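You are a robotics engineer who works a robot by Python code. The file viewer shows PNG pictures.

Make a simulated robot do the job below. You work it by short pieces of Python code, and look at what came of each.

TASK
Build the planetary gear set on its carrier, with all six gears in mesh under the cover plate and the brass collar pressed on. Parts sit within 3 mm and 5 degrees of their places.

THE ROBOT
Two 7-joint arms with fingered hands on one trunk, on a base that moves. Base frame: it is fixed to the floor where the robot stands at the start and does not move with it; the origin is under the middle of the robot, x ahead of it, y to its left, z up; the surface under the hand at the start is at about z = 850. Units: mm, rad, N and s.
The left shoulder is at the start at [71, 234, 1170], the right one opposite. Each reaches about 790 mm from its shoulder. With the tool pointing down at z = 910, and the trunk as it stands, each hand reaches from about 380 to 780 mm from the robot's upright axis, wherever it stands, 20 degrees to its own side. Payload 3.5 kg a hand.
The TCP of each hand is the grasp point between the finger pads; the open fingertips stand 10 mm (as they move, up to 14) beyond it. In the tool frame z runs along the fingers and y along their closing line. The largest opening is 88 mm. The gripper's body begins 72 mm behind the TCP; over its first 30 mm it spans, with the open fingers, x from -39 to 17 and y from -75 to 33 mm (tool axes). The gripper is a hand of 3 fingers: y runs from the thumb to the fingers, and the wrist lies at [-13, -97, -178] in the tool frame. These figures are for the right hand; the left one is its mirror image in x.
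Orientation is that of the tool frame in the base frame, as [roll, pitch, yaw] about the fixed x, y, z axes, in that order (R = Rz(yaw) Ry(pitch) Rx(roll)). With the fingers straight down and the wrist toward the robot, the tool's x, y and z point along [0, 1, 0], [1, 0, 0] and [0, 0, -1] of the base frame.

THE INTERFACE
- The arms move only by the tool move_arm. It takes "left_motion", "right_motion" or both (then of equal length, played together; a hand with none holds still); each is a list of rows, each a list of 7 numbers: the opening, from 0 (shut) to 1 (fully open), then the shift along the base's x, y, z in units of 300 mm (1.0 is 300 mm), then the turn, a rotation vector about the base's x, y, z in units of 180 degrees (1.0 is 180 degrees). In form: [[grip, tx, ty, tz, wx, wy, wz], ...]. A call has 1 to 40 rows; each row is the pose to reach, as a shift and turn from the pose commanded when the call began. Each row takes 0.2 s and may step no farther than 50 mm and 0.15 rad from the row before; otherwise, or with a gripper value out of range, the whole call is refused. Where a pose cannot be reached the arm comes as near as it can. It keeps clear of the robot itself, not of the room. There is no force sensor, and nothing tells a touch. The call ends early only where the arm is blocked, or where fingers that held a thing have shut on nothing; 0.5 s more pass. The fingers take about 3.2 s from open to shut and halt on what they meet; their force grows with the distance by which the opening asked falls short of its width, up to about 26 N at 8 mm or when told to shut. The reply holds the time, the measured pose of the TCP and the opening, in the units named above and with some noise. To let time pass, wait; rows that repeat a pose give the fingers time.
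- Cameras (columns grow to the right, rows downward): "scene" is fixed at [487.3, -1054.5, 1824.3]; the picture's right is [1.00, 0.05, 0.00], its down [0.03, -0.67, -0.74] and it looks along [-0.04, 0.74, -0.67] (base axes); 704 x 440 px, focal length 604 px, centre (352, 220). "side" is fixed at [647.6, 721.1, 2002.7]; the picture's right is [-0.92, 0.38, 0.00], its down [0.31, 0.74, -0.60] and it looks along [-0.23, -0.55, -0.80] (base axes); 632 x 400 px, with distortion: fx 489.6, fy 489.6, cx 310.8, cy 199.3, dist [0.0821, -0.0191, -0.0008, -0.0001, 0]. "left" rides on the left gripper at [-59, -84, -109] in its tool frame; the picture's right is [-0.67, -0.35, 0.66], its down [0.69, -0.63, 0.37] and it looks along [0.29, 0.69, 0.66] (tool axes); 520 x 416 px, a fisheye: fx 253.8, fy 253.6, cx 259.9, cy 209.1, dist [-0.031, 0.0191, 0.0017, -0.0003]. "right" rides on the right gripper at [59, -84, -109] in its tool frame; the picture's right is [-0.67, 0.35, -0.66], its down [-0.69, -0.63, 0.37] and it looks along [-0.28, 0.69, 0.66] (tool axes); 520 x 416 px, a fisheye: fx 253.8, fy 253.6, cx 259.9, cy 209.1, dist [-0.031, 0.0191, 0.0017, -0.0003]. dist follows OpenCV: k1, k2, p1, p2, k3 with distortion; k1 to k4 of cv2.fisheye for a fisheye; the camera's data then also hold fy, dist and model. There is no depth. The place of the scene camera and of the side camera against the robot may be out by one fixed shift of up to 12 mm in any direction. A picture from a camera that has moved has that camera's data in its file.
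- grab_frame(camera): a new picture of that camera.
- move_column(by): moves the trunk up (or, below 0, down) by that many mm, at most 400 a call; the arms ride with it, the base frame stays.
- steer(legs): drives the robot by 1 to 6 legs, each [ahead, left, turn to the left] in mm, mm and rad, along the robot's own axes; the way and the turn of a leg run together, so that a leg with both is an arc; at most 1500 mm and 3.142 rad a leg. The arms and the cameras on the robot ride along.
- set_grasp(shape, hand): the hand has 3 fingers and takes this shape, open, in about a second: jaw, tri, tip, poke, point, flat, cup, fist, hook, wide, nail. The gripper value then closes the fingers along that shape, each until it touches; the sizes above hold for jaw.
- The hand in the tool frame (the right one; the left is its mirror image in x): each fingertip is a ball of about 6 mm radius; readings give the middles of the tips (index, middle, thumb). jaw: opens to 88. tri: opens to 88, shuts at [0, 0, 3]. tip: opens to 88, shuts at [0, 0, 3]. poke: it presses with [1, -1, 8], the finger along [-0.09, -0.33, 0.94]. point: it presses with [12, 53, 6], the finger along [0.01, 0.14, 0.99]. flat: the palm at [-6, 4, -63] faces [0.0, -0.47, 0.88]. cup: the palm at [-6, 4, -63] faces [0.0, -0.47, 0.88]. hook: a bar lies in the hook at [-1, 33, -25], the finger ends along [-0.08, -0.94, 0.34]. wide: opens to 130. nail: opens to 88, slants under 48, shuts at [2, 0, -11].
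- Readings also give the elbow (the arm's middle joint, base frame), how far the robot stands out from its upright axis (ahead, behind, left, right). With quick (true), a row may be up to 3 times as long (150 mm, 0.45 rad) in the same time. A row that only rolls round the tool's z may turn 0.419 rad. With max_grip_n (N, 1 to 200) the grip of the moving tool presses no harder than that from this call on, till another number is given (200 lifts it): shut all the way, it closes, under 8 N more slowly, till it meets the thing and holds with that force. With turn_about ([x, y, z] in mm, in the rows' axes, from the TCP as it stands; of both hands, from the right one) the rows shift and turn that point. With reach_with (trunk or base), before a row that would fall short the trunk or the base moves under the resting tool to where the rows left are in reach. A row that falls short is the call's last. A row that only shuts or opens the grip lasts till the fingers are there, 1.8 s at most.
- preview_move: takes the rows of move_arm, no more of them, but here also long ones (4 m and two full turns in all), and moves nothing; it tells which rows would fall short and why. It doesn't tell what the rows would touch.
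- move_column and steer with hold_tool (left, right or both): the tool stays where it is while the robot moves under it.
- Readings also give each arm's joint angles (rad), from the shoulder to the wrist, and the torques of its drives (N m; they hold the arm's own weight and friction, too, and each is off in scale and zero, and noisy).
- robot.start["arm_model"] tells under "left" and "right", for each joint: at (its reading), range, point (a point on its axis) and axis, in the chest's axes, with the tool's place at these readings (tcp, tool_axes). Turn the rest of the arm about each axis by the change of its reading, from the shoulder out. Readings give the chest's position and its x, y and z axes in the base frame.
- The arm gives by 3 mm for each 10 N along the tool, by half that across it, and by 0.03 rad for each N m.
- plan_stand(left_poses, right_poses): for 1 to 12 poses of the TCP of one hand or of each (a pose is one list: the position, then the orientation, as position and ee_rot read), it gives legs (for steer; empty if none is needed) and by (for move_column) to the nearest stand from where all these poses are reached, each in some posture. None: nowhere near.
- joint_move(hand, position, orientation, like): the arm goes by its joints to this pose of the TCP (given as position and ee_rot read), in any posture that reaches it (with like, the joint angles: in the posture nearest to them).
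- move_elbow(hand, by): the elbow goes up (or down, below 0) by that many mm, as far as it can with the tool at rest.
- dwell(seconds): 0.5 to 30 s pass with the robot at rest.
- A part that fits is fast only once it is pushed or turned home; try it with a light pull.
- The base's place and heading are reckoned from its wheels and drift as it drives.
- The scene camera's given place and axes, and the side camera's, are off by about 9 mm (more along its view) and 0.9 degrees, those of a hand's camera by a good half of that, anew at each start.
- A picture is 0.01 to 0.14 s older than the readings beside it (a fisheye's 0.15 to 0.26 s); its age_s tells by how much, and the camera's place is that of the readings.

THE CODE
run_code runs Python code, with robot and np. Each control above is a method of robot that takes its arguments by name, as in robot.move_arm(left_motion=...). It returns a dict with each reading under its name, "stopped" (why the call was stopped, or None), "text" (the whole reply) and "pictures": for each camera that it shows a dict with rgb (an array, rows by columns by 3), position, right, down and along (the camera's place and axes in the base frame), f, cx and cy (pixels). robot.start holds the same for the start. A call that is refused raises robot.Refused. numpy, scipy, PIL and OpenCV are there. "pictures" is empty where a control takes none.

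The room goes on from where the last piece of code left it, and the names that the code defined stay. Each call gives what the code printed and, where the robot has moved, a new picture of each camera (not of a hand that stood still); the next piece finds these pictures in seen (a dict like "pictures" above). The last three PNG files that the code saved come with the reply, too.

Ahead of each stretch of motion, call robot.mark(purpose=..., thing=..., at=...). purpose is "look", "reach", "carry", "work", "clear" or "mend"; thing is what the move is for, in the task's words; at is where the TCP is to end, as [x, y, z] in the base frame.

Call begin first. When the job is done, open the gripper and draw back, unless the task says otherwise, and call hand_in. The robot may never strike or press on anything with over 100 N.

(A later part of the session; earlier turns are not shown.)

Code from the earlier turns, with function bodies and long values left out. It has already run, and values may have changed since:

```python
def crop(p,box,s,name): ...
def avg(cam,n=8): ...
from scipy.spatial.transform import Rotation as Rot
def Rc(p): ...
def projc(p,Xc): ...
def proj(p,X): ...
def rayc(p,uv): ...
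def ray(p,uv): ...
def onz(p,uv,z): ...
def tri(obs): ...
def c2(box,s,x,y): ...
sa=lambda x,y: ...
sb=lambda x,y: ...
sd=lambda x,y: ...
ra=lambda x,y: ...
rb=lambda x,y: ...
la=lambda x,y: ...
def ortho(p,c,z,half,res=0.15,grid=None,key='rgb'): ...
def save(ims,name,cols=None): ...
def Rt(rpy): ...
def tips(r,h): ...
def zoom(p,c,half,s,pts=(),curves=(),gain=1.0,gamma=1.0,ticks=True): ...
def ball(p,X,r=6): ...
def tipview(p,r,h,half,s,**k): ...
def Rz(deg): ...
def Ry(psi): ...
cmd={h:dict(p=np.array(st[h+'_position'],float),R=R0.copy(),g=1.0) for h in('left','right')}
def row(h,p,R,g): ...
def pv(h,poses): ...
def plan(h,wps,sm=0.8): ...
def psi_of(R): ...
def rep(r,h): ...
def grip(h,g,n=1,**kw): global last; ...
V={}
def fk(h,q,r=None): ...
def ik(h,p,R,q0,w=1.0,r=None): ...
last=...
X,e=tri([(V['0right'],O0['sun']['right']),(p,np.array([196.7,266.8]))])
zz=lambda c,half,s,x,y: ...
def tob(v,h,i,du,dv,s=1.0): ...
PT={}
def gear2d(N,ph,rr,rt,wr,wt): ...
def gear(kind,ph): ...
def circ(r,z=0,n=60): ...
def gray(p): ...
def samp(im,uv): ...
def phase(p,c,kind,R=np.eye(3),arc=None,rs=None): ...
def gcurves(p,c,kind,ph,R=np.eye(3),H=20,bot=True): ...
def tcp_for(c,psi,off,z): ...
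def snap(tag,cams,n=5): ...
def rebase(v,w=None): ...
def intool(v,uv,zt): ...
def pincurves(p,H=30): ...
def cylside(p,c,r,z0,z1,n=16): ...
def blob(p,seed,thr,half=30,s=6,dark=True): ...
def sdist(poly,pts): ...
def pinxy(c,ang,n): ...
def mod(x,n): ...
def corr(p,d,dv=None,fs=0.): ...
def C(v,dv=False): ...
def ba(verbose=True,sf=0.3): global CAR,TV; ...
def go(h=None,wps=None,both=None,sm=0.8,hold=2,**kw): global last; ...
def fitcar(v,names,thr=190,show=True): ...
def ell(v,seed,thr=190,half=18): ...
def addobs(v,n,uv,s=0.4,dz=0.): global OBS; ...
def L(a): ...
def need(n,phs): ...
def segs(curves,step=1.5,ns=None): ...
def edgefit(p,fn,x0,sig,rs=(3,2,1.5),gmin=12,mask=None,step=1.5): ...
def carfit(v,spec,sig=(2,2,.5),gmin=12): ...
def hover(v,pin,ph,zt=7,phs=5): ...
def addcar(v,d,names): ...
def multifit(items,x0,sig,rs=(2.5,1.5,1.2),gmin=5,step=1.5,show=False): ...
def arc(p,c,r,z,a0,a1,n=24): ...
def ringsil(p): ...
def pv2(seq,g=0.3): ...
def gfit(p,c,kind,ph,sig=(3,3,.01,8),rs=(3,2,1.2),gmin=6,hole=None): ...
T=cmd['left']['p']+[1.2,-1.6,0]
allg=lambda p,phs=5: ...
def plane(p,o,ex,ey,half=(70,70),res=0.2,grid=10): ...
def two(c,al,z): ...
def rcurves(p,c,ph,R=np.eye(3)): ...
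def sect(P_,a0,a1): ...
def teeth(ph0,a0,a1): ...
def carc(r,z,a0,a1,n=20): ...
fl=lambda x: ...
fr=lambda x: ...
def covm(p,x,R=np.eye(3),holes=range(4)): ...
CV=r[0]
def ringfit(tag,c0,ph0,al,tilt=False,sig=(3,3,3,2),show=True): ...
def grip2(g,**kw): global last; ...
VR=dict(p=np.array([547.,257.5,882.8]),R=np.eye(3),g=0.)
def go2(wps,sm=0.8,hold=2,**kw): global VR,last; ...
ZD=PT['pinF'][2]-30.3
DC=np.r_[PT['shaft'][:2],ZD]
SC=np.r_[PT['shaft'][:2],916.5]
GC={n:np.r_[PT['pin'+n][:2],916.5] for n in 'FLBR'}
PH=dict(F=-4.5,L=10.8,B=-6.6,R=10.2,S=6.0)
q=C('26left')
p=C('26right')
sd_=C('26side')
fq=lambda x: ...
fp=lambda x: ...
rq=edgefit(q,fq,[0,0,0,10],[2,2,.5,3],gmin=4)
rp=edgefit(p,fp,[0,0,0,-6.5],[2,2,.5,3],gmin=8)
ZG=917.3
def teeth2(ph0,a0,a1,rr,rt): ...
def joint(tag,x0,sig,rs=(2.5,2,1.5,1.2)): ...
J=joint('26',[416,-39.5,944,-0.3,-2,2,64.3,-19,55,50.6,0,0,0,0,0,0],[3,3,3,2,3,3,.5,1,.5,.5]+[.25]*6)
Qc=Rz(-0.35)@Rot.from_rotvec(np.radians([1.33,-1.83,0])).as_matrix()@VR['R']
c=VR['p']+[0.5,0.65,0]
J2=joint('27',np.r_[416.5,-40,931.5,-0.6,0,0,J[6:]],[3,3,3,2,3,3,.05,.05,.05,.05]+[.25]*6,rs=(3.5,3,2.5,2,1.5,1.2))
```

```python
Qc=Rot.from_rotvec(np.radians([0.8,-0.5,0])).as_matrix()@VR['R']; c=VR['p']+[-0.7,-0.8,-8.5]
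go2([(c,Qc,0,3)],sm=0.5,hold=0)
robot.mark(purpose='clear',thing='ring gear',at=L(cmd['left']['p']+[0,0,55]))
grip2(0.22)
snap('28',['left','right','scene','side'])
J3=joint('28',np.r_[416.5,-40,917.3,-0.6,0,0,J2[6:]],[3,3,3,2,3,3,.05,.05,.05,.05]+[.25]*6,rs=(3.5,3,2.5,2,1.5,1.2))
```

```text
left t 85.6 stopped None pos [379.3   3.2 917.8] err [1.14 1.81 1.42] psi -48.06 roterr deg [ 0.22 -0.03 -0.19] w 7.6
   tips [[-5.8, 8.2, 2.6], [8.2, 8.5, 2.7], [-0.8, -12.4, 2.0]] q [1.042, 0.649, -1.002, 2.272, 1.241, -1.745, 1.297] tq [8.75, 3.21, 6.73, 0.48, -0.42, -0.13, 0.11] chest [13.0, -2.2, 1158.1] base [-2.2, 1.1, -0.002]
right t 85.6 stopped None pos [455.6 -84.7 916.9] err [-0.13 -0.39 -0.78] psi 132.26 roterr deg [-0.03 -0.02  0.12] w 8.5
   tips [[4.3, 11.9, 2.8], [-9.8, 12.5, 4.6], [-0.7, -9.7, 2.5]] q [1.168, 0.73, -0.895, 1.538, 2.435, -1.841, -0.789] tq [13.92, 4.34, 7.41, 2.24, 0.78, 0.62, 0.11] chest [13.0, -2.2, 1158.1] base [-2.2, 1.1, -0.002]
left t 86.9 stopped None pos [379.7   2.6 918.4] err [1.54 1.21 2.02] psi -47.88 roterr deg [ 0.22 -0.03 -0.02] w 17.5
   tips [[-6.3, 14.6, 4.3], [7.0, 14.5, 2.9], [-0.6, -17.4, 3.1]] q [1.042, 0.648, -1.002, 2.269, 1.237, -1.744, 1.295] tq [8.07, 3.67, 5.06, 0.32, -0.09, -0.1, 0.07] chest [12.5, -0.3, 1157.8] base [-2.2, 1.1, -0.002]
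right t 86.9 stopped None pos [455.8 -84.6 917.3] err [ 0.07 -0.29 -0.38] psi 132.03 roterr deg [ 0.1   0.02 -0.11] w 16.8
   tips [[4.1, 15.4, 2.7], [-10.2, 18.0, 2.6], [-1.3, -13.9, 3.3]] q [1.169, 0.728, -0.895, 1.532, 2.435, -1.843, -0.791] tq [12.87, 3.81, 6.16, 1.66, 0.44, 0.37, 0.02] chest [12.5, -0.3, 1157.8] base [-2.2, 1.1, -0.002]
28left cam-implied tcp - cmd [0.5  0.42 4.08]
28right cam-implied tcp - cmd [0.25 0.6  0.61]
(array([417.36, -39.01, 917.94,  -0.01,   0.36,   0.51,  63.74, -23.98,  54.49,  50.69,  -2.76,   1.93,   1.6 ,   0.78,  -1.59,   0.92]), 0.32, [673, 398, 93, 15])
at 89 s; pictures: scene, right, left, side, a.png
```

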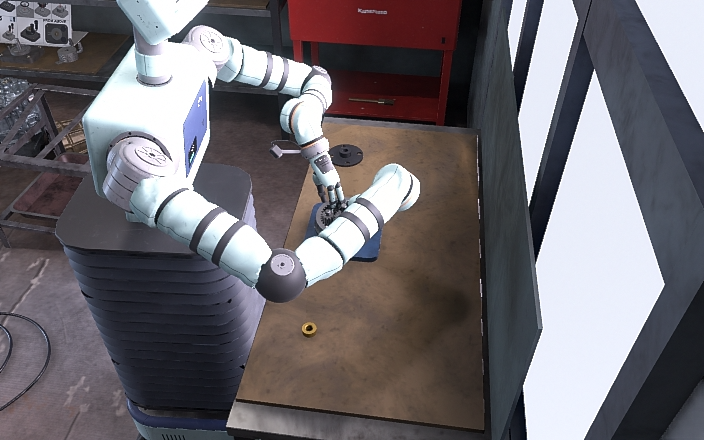

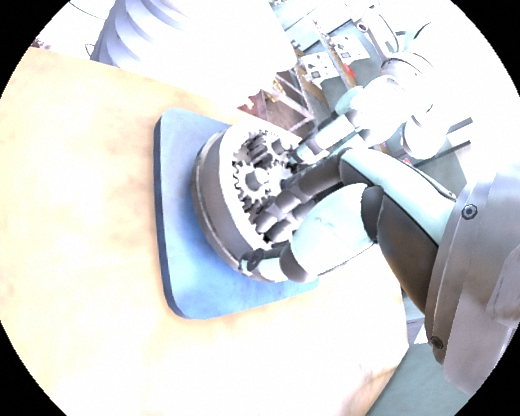

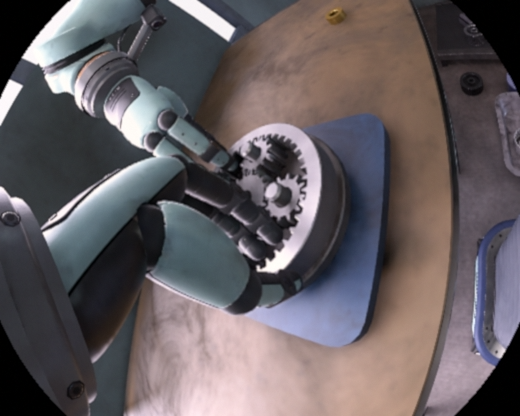

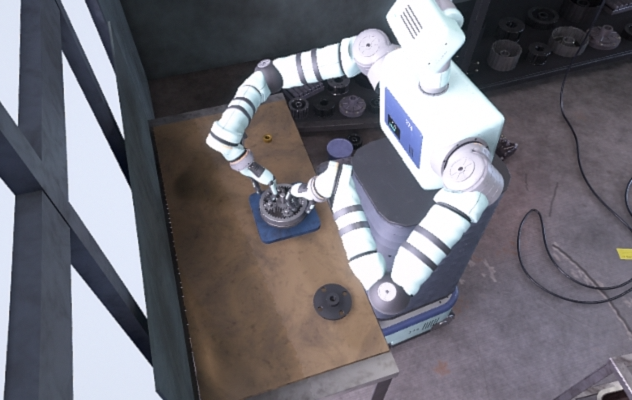

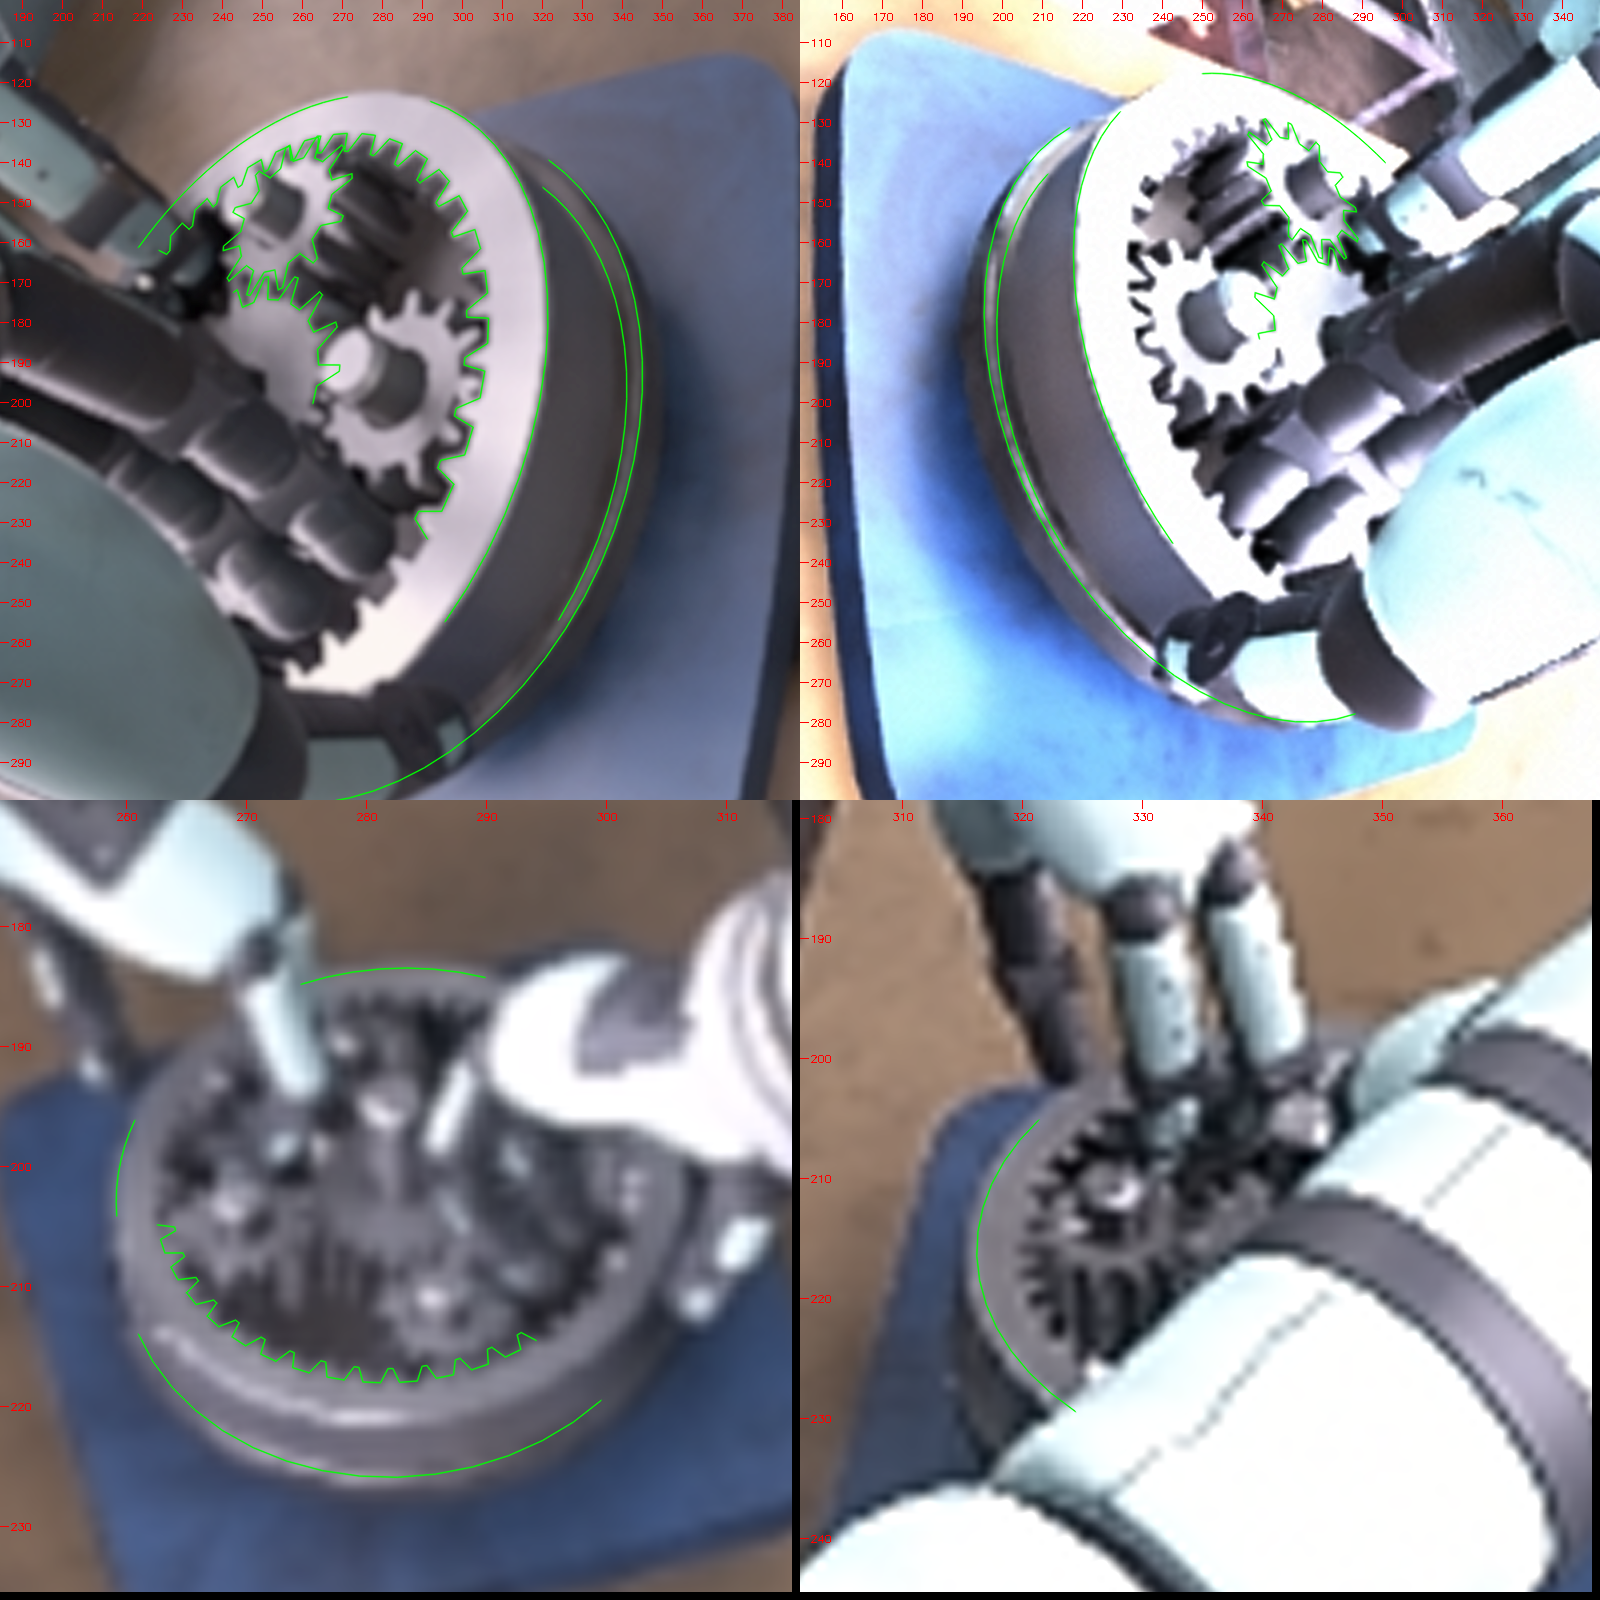

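```python
cl=cmd['left']['p'].copy(); cr=cmd['right']['p'].copy()
TL=tcp_for((400.5,259.1),-22,(0.9,-0.2),879.8)-[.3,.5,0]; TR=tcp_for(PT['col'],60,(-0.9,-0.2),935)
robot.mark(purpose='reach',thing='cover plate',at=L(TL))
go(both={'left':[(cl+[0,0,25],None,None,13),(cl+[-3,14,52],-47,None,22),(TL+[0,-6,55],-22,0.54,36),(TL+[0,0,25],-22,0.54,22),(TL,-22,0.54,11)],
         'right':[(cr+[0,0,25],None,None,13),(cr+[3,-14,52],130,None,22),(TR,60,0.5,26)]})
snap('29',['left','right','scene','side'])
q=C('29left'); p=C('29right')
r=multifit([(q,lambda x:covm(q,x,holes=(1,2,3)))],np.r_[400.5,259.1,869.3,CV[3:]],[3,3,1,3,.02,.02,.02,.02,.02],rs=(3,2,1.5,1.2),gmin=3); print(r,q['Rtool'].T@(r[0][:3]-q['tcp']))
save([zoom(q,(285,265),80,5,proj(q,tips(last,'left')),covm(q,r[0]),gamma=.7),zoom(V['29scene'],(344,218),40,10)],'a.png')
def colm(p,x,R=np.eye(3)):
    c=x[:3]; d=p['position']-c; a=np.degrees(np.arctan2(d[1],d[0]))
    return [proj(p,c+circ(x[3],-.5,30)@R.T),proj(p,c+circ(x[4],-1,20)@R.T),proj(p,c+carc(x[3],-x[5],a-80,a+80,12)@R.T)]
rc=multifit([(p,lambda x:colm(p,x)),(C('16scene'),lambda x:colm(C('16scene'),x)),(C('16right',1),lambda x:colm(C('16right',1),x))],np.r_[PT['col'],15,6.3,12],[2,2,1,1,1,2]); print(rc)
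save([zoom(k,proj(k,PT['col']),h_,s_,curves=colm(k,rc[0]),gamma=1.5) for k,h_,s_ in((p,30,9),(C('16right',1),27,10),(C('16scene'),15,18))],'b.png')
```

```text
left t 92.3 stopped None pos [400.5 257.3 881.4] err [ 0.45 -0.39  1.6 ] psi -22.28 roterr deg [ 0.15  0.22 -0.28] w 45.3
   tips [[-4.8, 28.4, 3.0], [8.4, 30.1, 2.0], [0.1, -30.4, 3.2]] q [0.361, 1.34, -0.496, 2.339, 1.152, -1.185, 1.019] tq [4.64, 11.97, 5.22, 0.36, -0.1, -0.12, 0.08] chest [11.0, 0.1, 1158.8] base [-2.2, 1.1, -0.002]
right t 92.3 stopped None pos [ 364.8 -322.4  935.4] err [-0.3  0.2  0.4] psi 59.77 roterr deg [-0.18  0.1  -0.23] w 43.4
   tips [[5.1, 26.9, 3.5], [-8.6, 28.4, 2.6], [-0.4, -28.6, 2.8]] q [0.241, 1.881, -0.442, 2.175, 2.33, -0.693, -0.635] tq [5.04, 8.83, 5.69, -0.43, 0.18, 0.16, 0.04] chest [11.0, 0.1, 1158.8] base [-2.2, 1.1, -0.002]
29left cam-implied tcp - cmd [ 1.48 -0.6   3.42]
29right cam-implied tcp - cmd [-0.66 -0.94  0.98]
(array([401.48, 259.25, 869.55,  11.72,  48.46,   6.25,  16.18,  14.42,   4.94]), 0.33, [452]) [ 2.05  0.24 11.48]
(array([ 364.84, -323.87,  876.28,   14.55,    6.69,   10.87]), 0.25, [100, 58, 74])
at 92 s; pictures: scene, right, left, side, a.png, b.png
```

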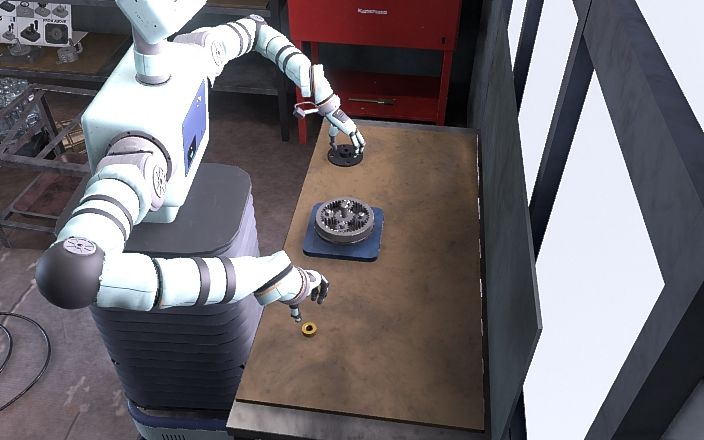

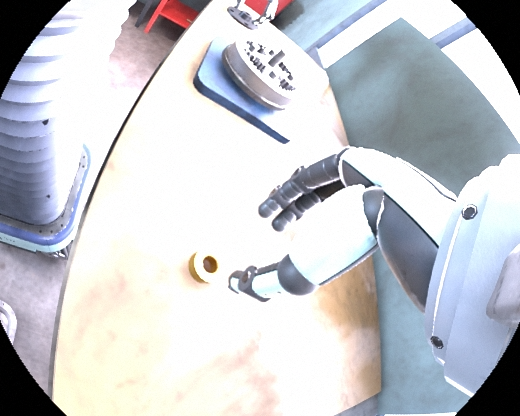

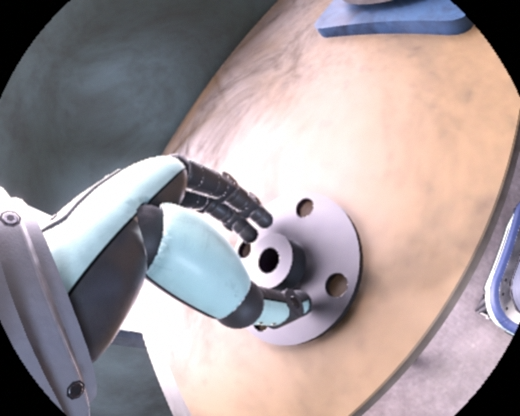

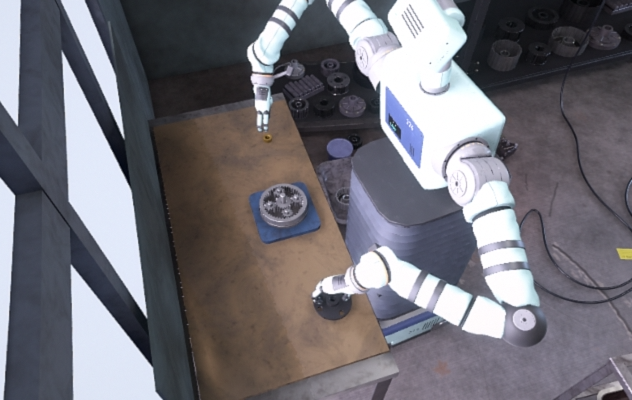

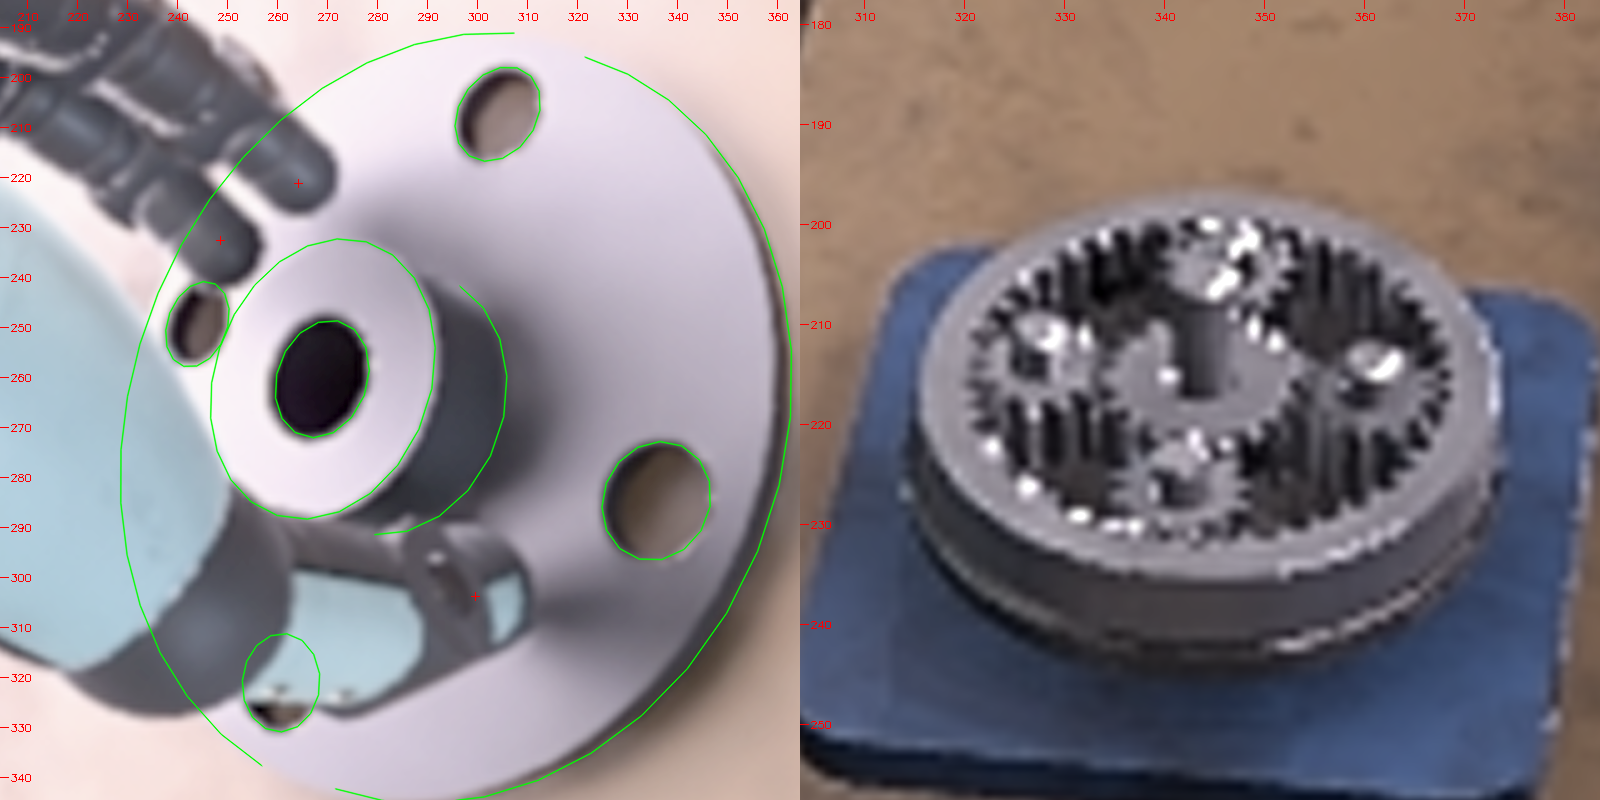

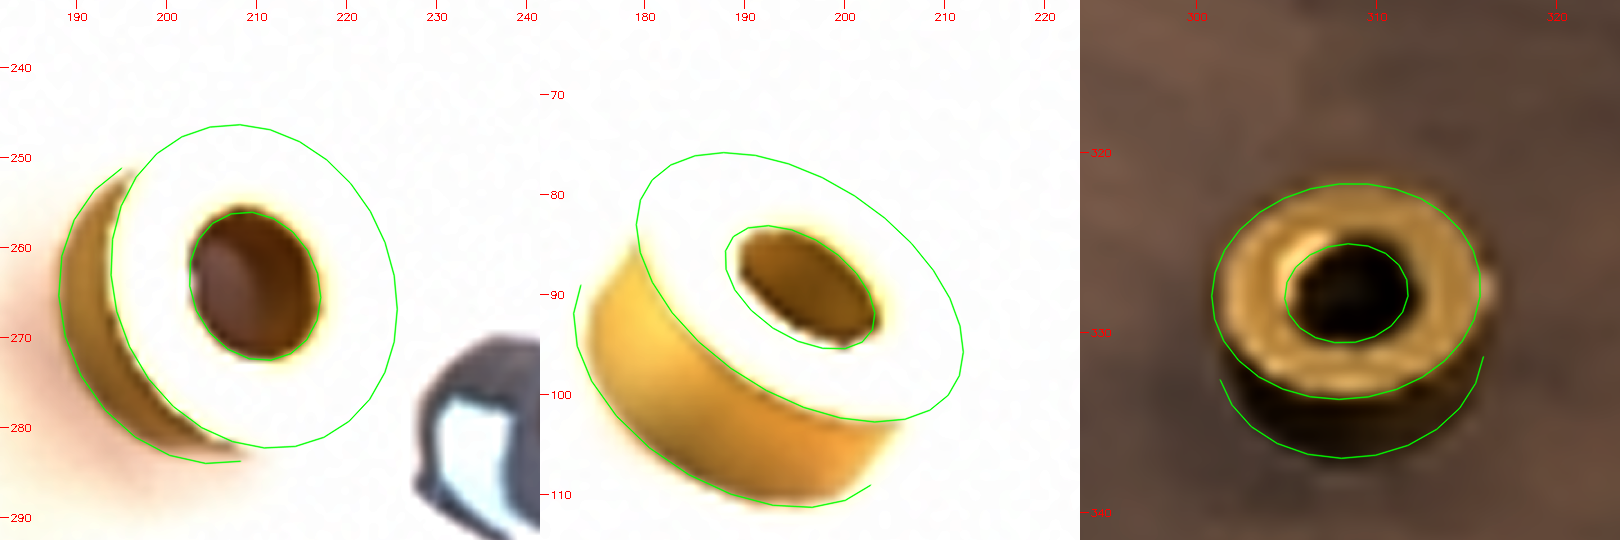

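```python
grip('left',0.0,1,max_grip_n=16)
snap('30',['left'])
q=C('30left'); CVs=r[0].copy()
r=multifit([(q,lambda x:covm(q,x,holes=(0,2,3)))],CVs,[3,3,.02,3,.02,.02,.02,.02,.02],rs=(3,2,1.5,1.2),gmin=3); offC=q['Rtool'].T@(r[0][:3]-q['tcp']); print(r,offC)
assert 26<last['left_gripper_width']<34 and r[1]<.5
psiC=-22+CAR-r[0][3]; c=cmd['left']['p'].copy(); T=tcp_for(PT['shaft'],psiC,offC,972)+[.5,-1.2,0]
robot.mark(purpose='carry',thing='cover plate',at=L(np.r_[T[:2],933]))
go('left',[(c+[0,0,25],None,0,13),(c+[3,-25,75],-23,0,26),(c+[9,-120,108],-28,0,34),(T+[0,16,15],psiC,0,34),(T,psiC,0,11)])
snap('31',['left','right','scene','side'])
def covfit(tag,x0,rs=(3,2.5,2,1.5,1.2),show=True):
    q=C(tag+'left'); sc_=C(tag+'scene'); p=C(tag+'right')
    Rr=lambda x:Rot.from_rotvec(np.radians([x[4],x[5],0])).as_matrix(); RN=np.array([417,-39.4,917.6])
    full=lambda x,d=0:np.r_[x[:3]+d,x[3],CVs[4:]]
    az=lambda k:np.degrees(np.arctan2(*(k['position']-DC)[1::-1]))
    fq=lambda x:covm(q,full(x,x[6:9]),Rr(x),holes=(0,2,3))+[proj(q,DC+x[6:9]+carc(66.9,0,az(q)-75,az(q)+75,24)),proj(q,RN+np.r_[x[9:11],0]+x[6:9]+carc(63.6,-.6,az(q)-80,az(q)+120,30))]
    fc=lambda x:covm(sc_,full(x),Rr(x),holes=(0,2,3))+[proj(sc_,RN+np.r_[x[9:11],0]+carc(63.6,-.6,160,380,30))]
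    r=multifit([(q,fq),(sc_,fc)],x0,[3,3,3,3,3,3,.25,.25,.25,.3,.3],rs=rs,gmin=4); print(r); x=r[0]
    if show: save([zoom(q,(310,260),100,4,curves=fq(x),gamma=.8),zoom(sc_,(344,212),40,10,curves=fc(x)),zoom(p,proj(p,x[:3]),50,8,curves=covm(p,full(x),Rr(x))+pincurves(p),gamma=1.5),zoom(C(tag+'side'),(283,200),33,12,curves=covm(C(tag+'side'),full(x),Rr(x)))],'a.png',2)
    return x
q=C('31left'); X=covfit('31',np.r_[q['tcp']+q['Rtool']@offC,CAR,np.zeros(7)]); print(X[:2]-PT['shaft'][:2],q['Rtool'].T@(X[:3]+X[6:9]-q['tcp']))
```

```text
left t 94.0 stopped None pos [400.3 257.4 881.6] err [ 0.25 -0.29  1.8 ] psi -22.28 roterr deg [ 0.24  0.13 -0.28] w 24.1
   tips [[-4.6, 18.0, 2.9], [8.9, 18.9, 3.4], [0.6, -19.1, 3.5]] q [0.361, 1.34, -0.494, 2.339, 1.152, -1.185, 1.019] tq [4.99, 11.61, 5.56, 0.45, -0.04, 0.03, 0.11] chest [10.8, 0.2, 1158.8] base [-2.2, 1.1, -0.002]
30left cam-implied tcp - cmd [ 1.27 -0.44  3.62]
(array([401.57, 259.98, 869.57,  12.57,  48.54,   6.31,  16.18,  14.42,   4.94]), 0.38, [469]) [ 2.71  0.15 11.58]
Traceback (most recent call last):
  File "code56", line 6, in <module>
    assert 26<last['left_gripper_width']<34 and r[1]<.5
           ^^^^^^^^^^^^^^^^^^^^^^^^^^^^^^^^^^^^^^^^^^^^
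AssertionError
at 94 s; pictures: scene, left, side
```

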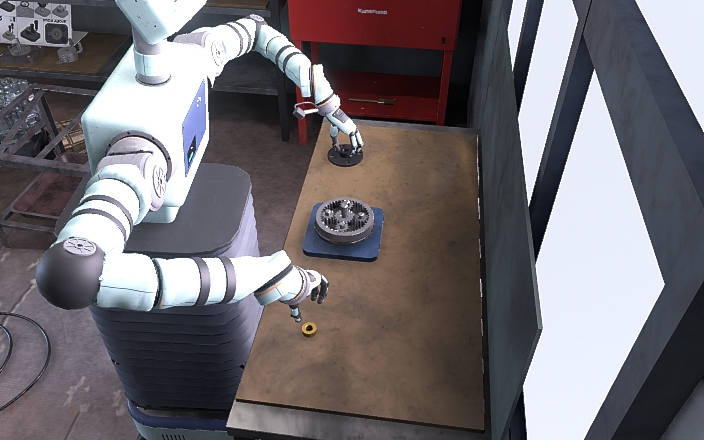

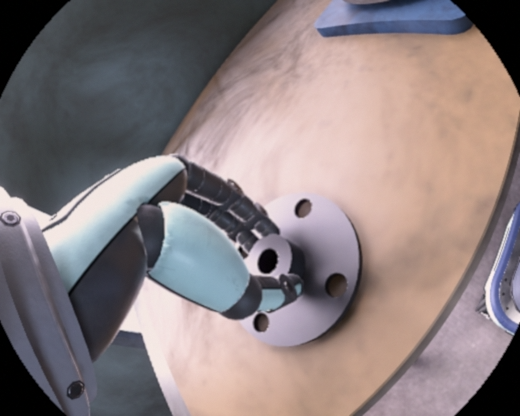

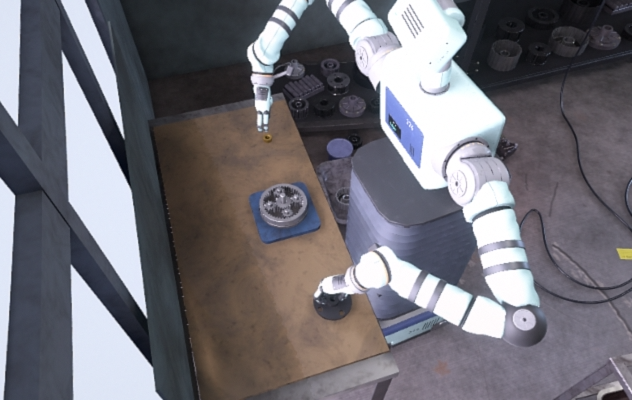

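```python
snap('30',['scene','side'])
save([zoom(q,(272,262),50,8,proj(q,tips(last,'left')),gamma=.7),tipview(C('30scene'),last,'left',25,16,gamma=.7)],'a.png')
```

```text
at 94 s; pictures: a.png
```

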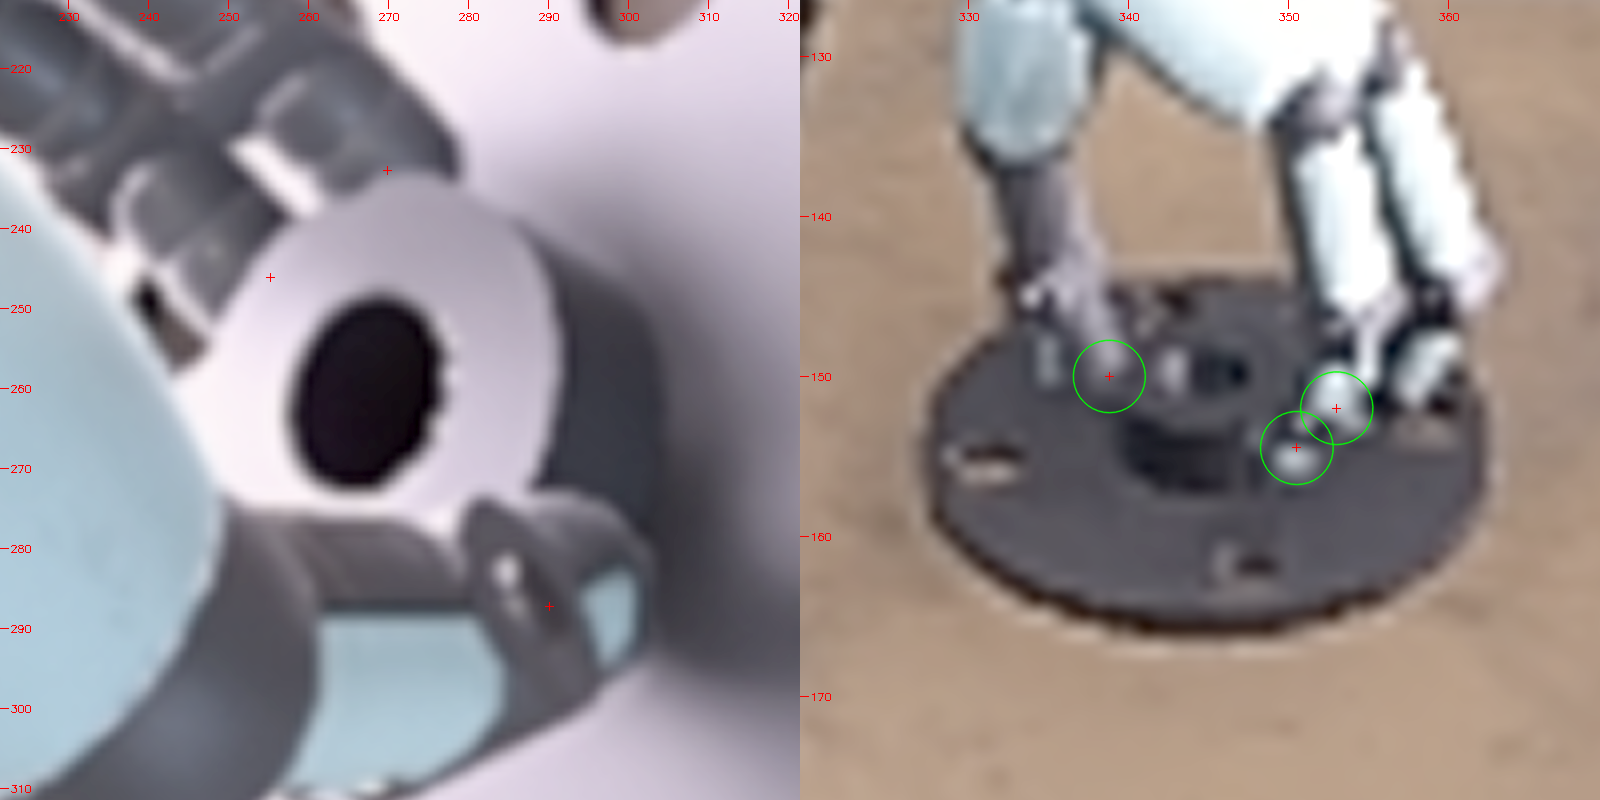

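```python
psiC=-22+CAR-r[0][3]; c=cmd['left']['p'].copy(); T=tcp_for(PT['shaft'],psiC,offC,972)+[.5,-1.2,0]
robot.mark(purpose='carry',thing='cover plate',at=L(np.r_[T[:2],933]))
go('left',[(c+[0,0,25],None,0,11),(c+[3,-25,75],-23,0,24),(c+[9,-120,108],-28,0,30),(T+[0,16,15],psiC,0,30),(T,psiC,0,11)])
snap('31',['left','right','scene','side'])
def covfit(tag,x0,rs=(3,2.5,2,1.5,1.2),show=True):
    q=C(tag+'left'); sc_=C(tag+'scene'); p=C(tag+'right')
    Rr=lambda x:Rot.from_rotvec(np.radians([x[4],x[5],0])).as_matrix(); RN=np.array([417,-39.4,917.6])
    full=lambda x,d=0:np.r_[x[:3]+d,x[3],CVs[4:]]
    az=lambda k:np.degrees(np.arctan2(*(k['position']-DC)[1::-1]))
    fq=lambda x:covm(q,full(x,x[6:9]),Rr(x),holes=(0,2,3))+[proj(q,DC+x[6:9]+carc(66.9,0,az(q)-75,az(q)+75,24)),proj(q,RN+np.r_[x[9:11],0]+x[6:9]+carc(63.6,-.6,az(q)-80,az(q)+120,30))]
    fc=lambda x:covm(sc_,full(x),Rr(x),holes=(0,2,3))+[proj(sc_,RN+np.r_[x[9:11],0]+carc(63.6,-.6,160,380,30))]
    r=multifit([(q,fq),(sc_,fc)],x0,[3,3,3,3,3,3,.25,.25,.25,.3,.3],rs=rs,gmin=4); print(r); x=r[0]
    if show: save([zoom(q,(310,260),100,4,curves=fq(x),gamma=.8),zoom(sc_,(344,212),40,10,curves=fc(x)),zoom(p,proj(p,x[:3]),50,8,curves=covm(p,full(x),Rr(x))+pincurves(p),gamma=1.5),zoom(C(tag+'side'),(283,200),33,12,curves=covm(C(tag+'side'),full(x),Rr(x)))],'a.png',2)
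    return x
q=C('31left'); X=covfit('31',np.r_[q['tcp']+q['Rtool']@offC,CAR,np.zeros(7)]); print(X[:2]-PT['shaft'][:2],q['Rtool'].T@(X[:3]+X[6:9]-q['tcp']))
```

```text
left t 98.5 stopped None pos [416.2 -41.9 973.2] err [1.03 1.3  1.2 ] psi -39.35 roterr deg [0.13 0.16 0.08] w 22.7
   tips [[-5.3, 17.1, 3.3], [9.8, 19.1, 4.5], [0.6, -19.1, 3.5]] q [1.271, 0.546, -0.984, 2.086, 1.398, -1.81, 1.501] tq [9.99, 3.6, 7.03, 0.32, -0.36, -0.04, 0.06] chest [12.1, -2.2, 1158.7] base [-2.2, 1.1, -0.002]
31left cam-implied tcp - cmd [ 0.57 -0.49  3.38]
31right cam-implied tcp - cmd [-0.82 -1.36  1.25]
(array([417.6 , -42.9 , 958.97,  -5.34,  -0.29,   0.74,  -0.76,   1.96,   2.23,  -0.73,  -0.21]), 0.33, [790, 172])
[ 1.08 -2.9 ] [ 2.37 -0.24 11.91]
at 99 s; pictures: scene, left, side, a.png
```

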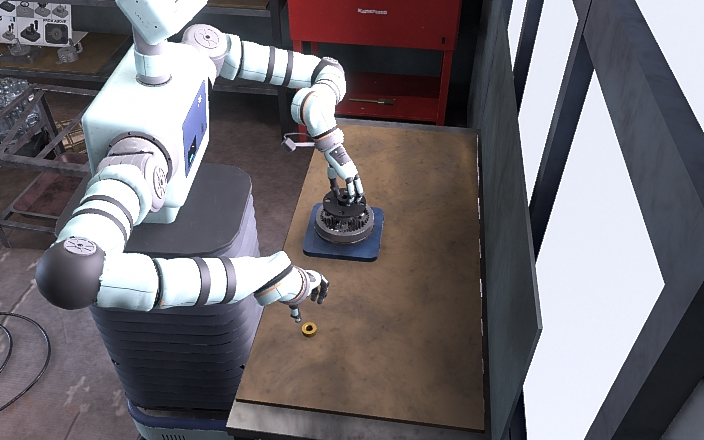

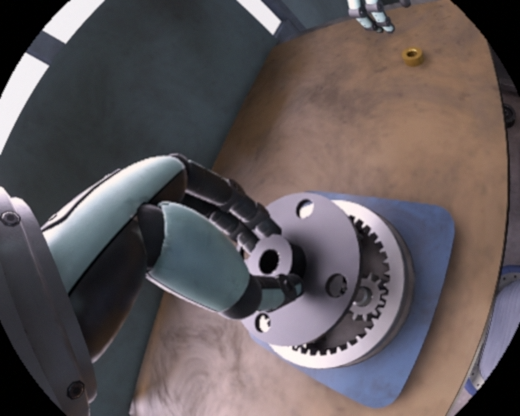

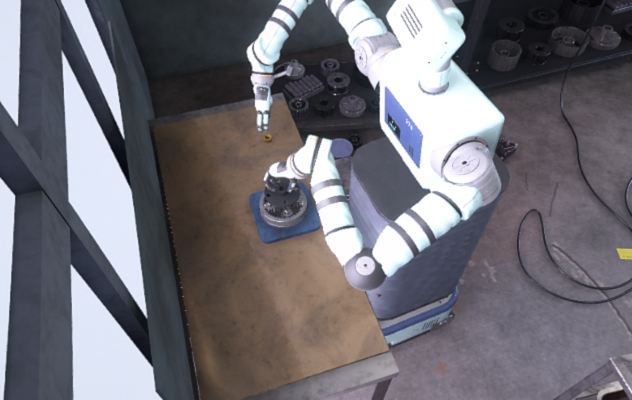

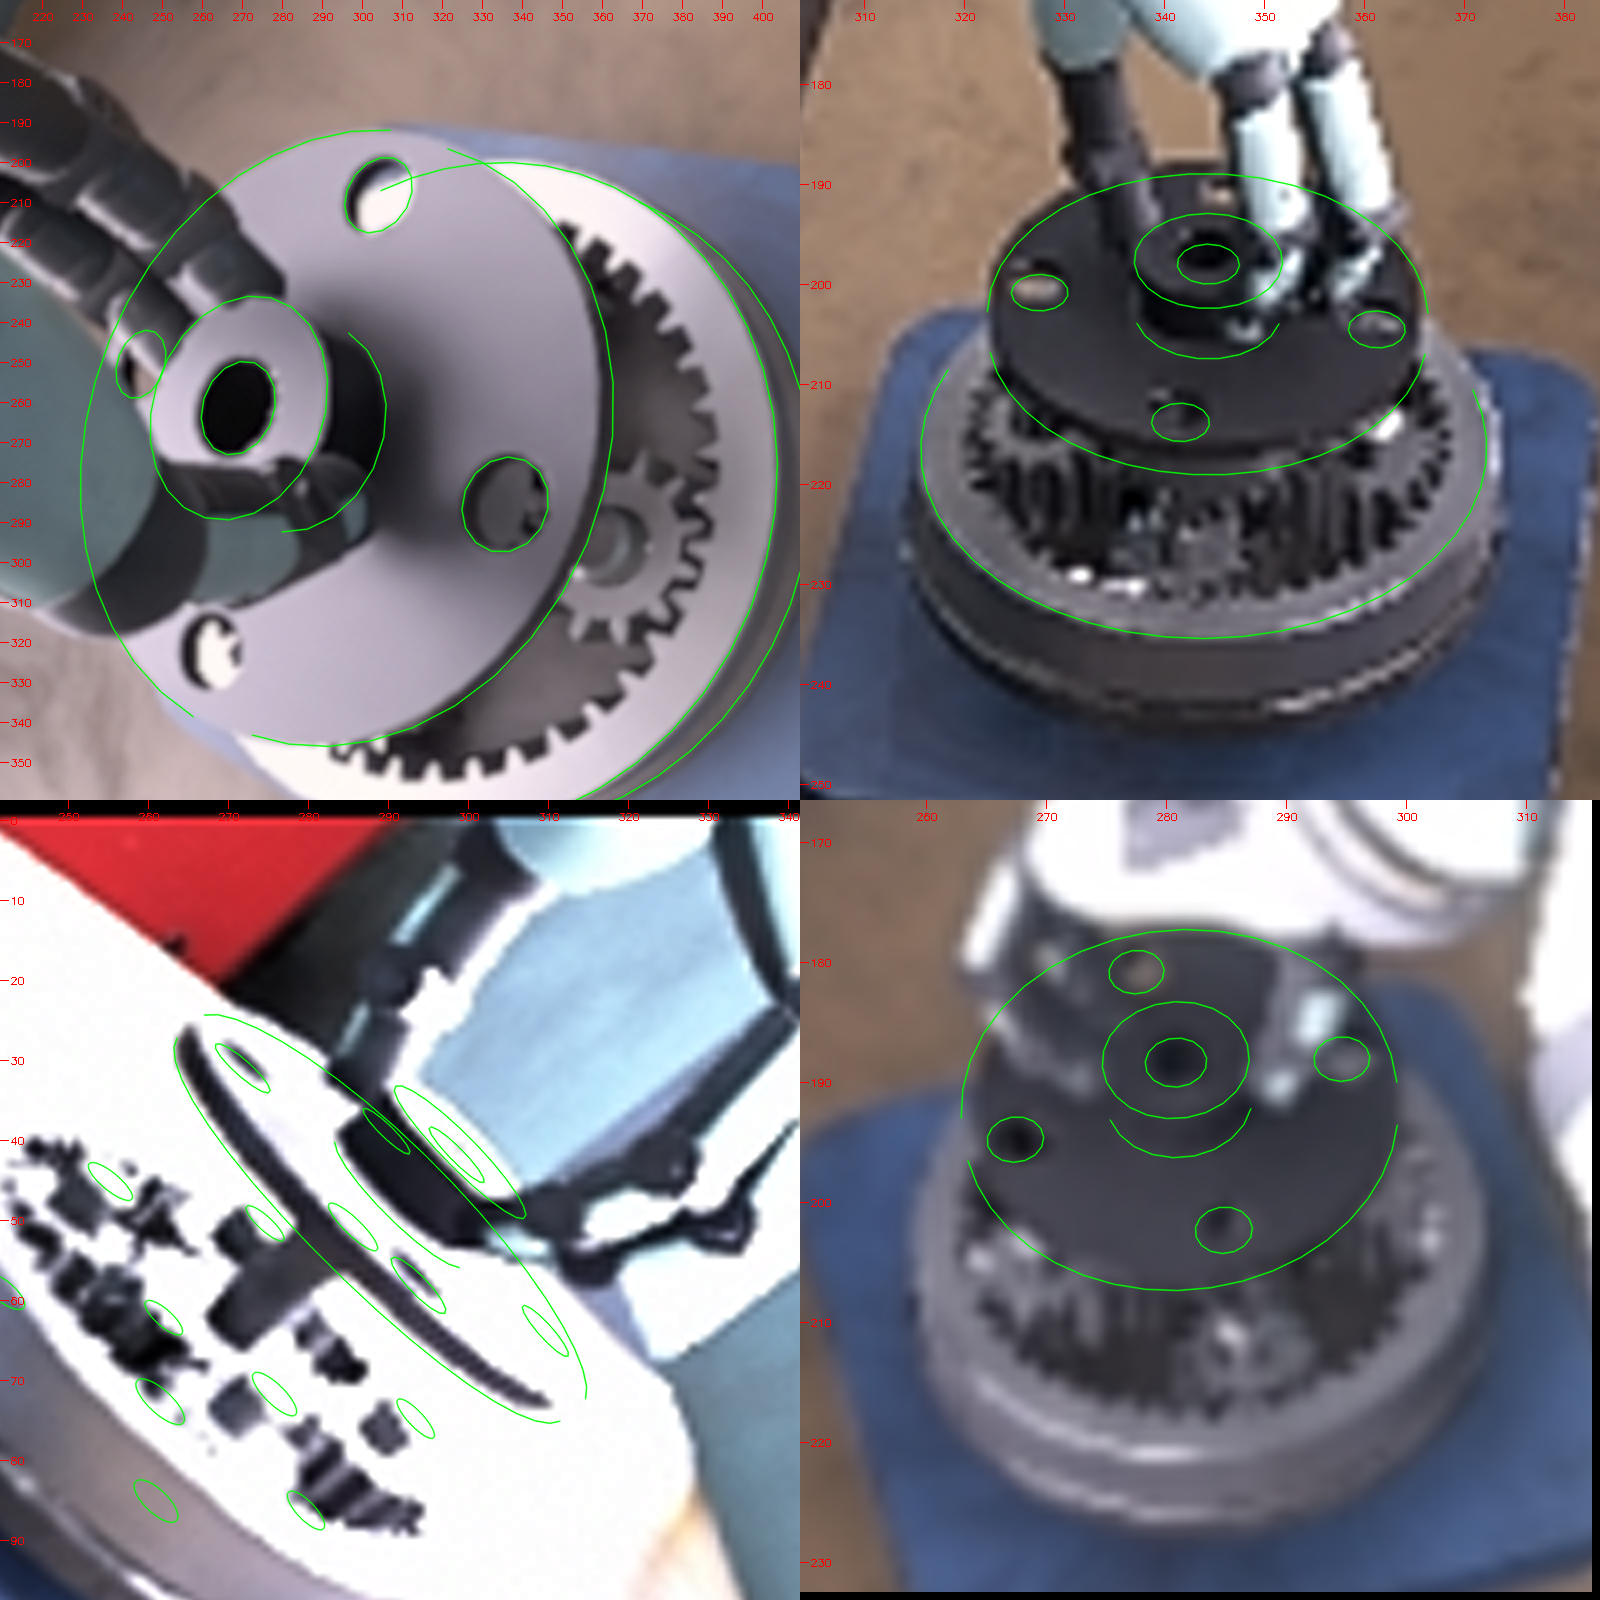

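```python
def covfix(tag,x0):
    it=[(C(tag+k),(lambda k:lambda x:covm(k,np.r_[x,47.9,CVs[5:]]))(C(tag+k))) for k in('scene','side')]
    r=multifit(it,x0,[3,3,3,2],rs=(2,1.5,1.2),gmin=2.5,step=1); print('fixed',r); return r[0],it
Xf,it=covfix('31',[417.3,-41.5,960.5,-5.2])
fq=lambda x:[proj(q,GC['B']+x[:3]+sect(gear('pl',x[3]),80,260)),proj(q,DC+x[:3]+carc(66.9,0,105,235,24)),proj(q,PT['pinB']+x[:3]+circ(4.6,0,16))]
rq=edgefit(q,fq,[0,0,.8,-6.6],[2,2,.05,3],gmin=3); print(rq,'cover by left',X[:3]+X[6:9]-rq[0][:3])
save([zoom(k,proj(k,Xf[:3]),30,10,curves=f(Xf),gamma=.7) for k,f in it]+[zoom(q,(375,295),50,6,curves=fq(rq[0]),gamma=.7)],'a.png')
```

```text
fixed (array([416.64, -41.53, 961.38,  -4.48]), 0.29, [200, 199])
(array([-0.59,  1.71,  0.82, -6.07]), 0.36, 223, 242) cover by left [417.43 -42.66 960.38]
at 99 s; pictures: a.png
```

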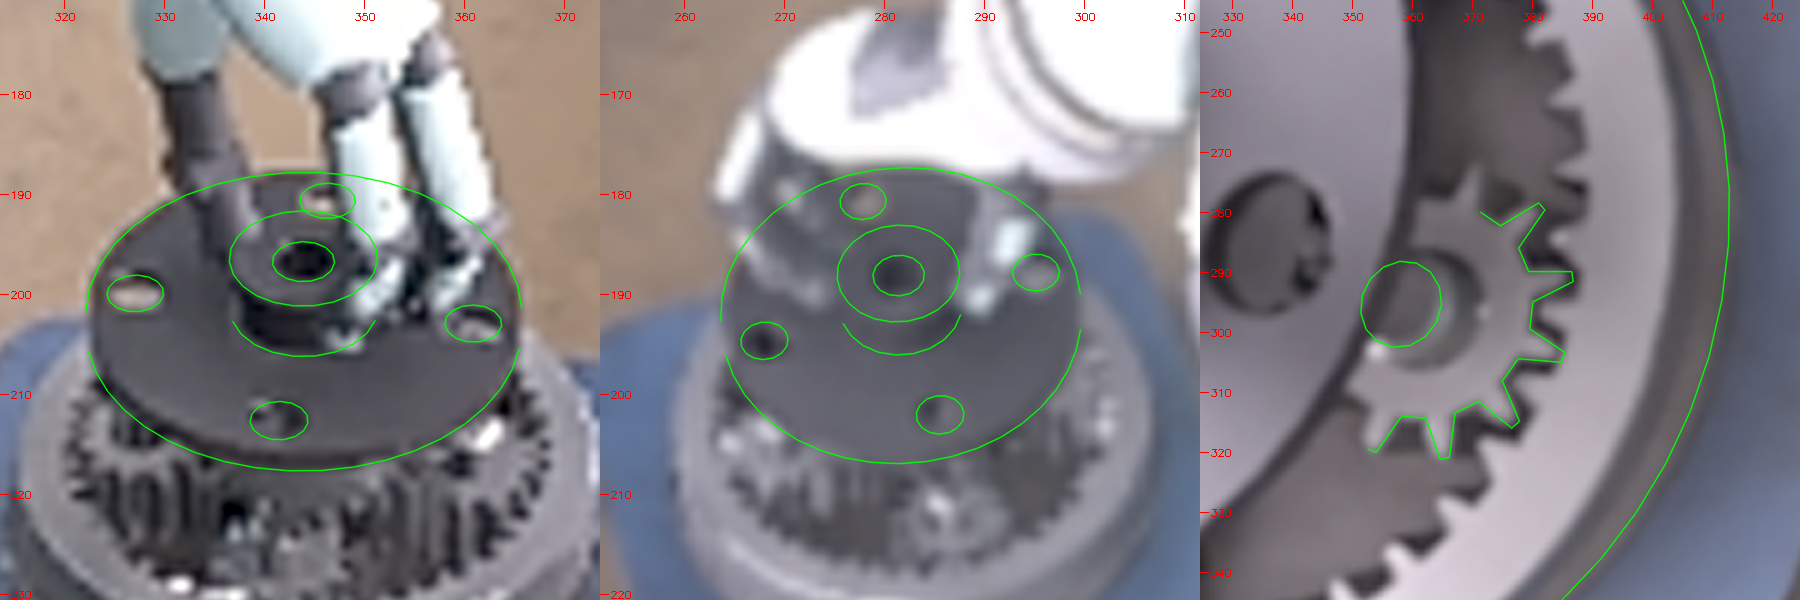

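```python
T=cmd['left']['p']+[-0.5,2.0,0]
go('left',[(np.r_[T[:2],969],None,0,3),(np.r_[T[:2],955],None,0,4.5)],sm=0.5)
snap('32',['left','right','scene','side'])
Xf,it=covfix('32',[416.5,-40,944.3,-4.8])
q=C('32left'); r=multifit([(q,lambda x:covm(q,np.r_[x,CVs[4:]],holes=(1,2,3)))],np.r_[q['tcp']+q['Rtool']@offC,CAR],[3,3,1,3],gmin=3); print(r,q['Rtool'].T@(r[0][:3]-q['tcp']))
save([zoom(k,proj(k,Xf[:3]),30,10,curves=f(Xf),gamma=.7) for k,f in it]+[zoom(C('32right'),(275,60),38,8,gamma=1.5)],'a.png')
```

```text
left t 100.2 stopped None pos [415.3 -39.7 956.1] err [0.63 1.5  1.1 ] psi -39.35 roterr deg [0.2  0.25 0.08] w 22.7
   tips [[-5.3, 17.1, 3.3], [9.8, 19.1, 4.5], [0.6, -19.1, 3.5]] q [1.229, 0.546, -1.004, 2.087, 1.344, -1.784, 1.482] tq [10.29, 3.43, 6.93, 0.58, -0.39, -0.16, 0.11] chest [12.1, -2.3, 1158.7] base [-2.2, 1.1, -0.002]
32left cam-implied tcp - cmd [0.48 0.72 3.89]
32right cam-implied tcp - cmd [ 0.24 -2.15  1.96]
fixed (array([416.12, -39.03, 944.89,  -4.51]), 0.34, [199, 198])
(array([416.53, -38.57, 943.96,  -4.65]), 0.36, [483]) [ 2.58  0.01 12.26]
at 100 s; pictures: scene, left, side, a.png
```

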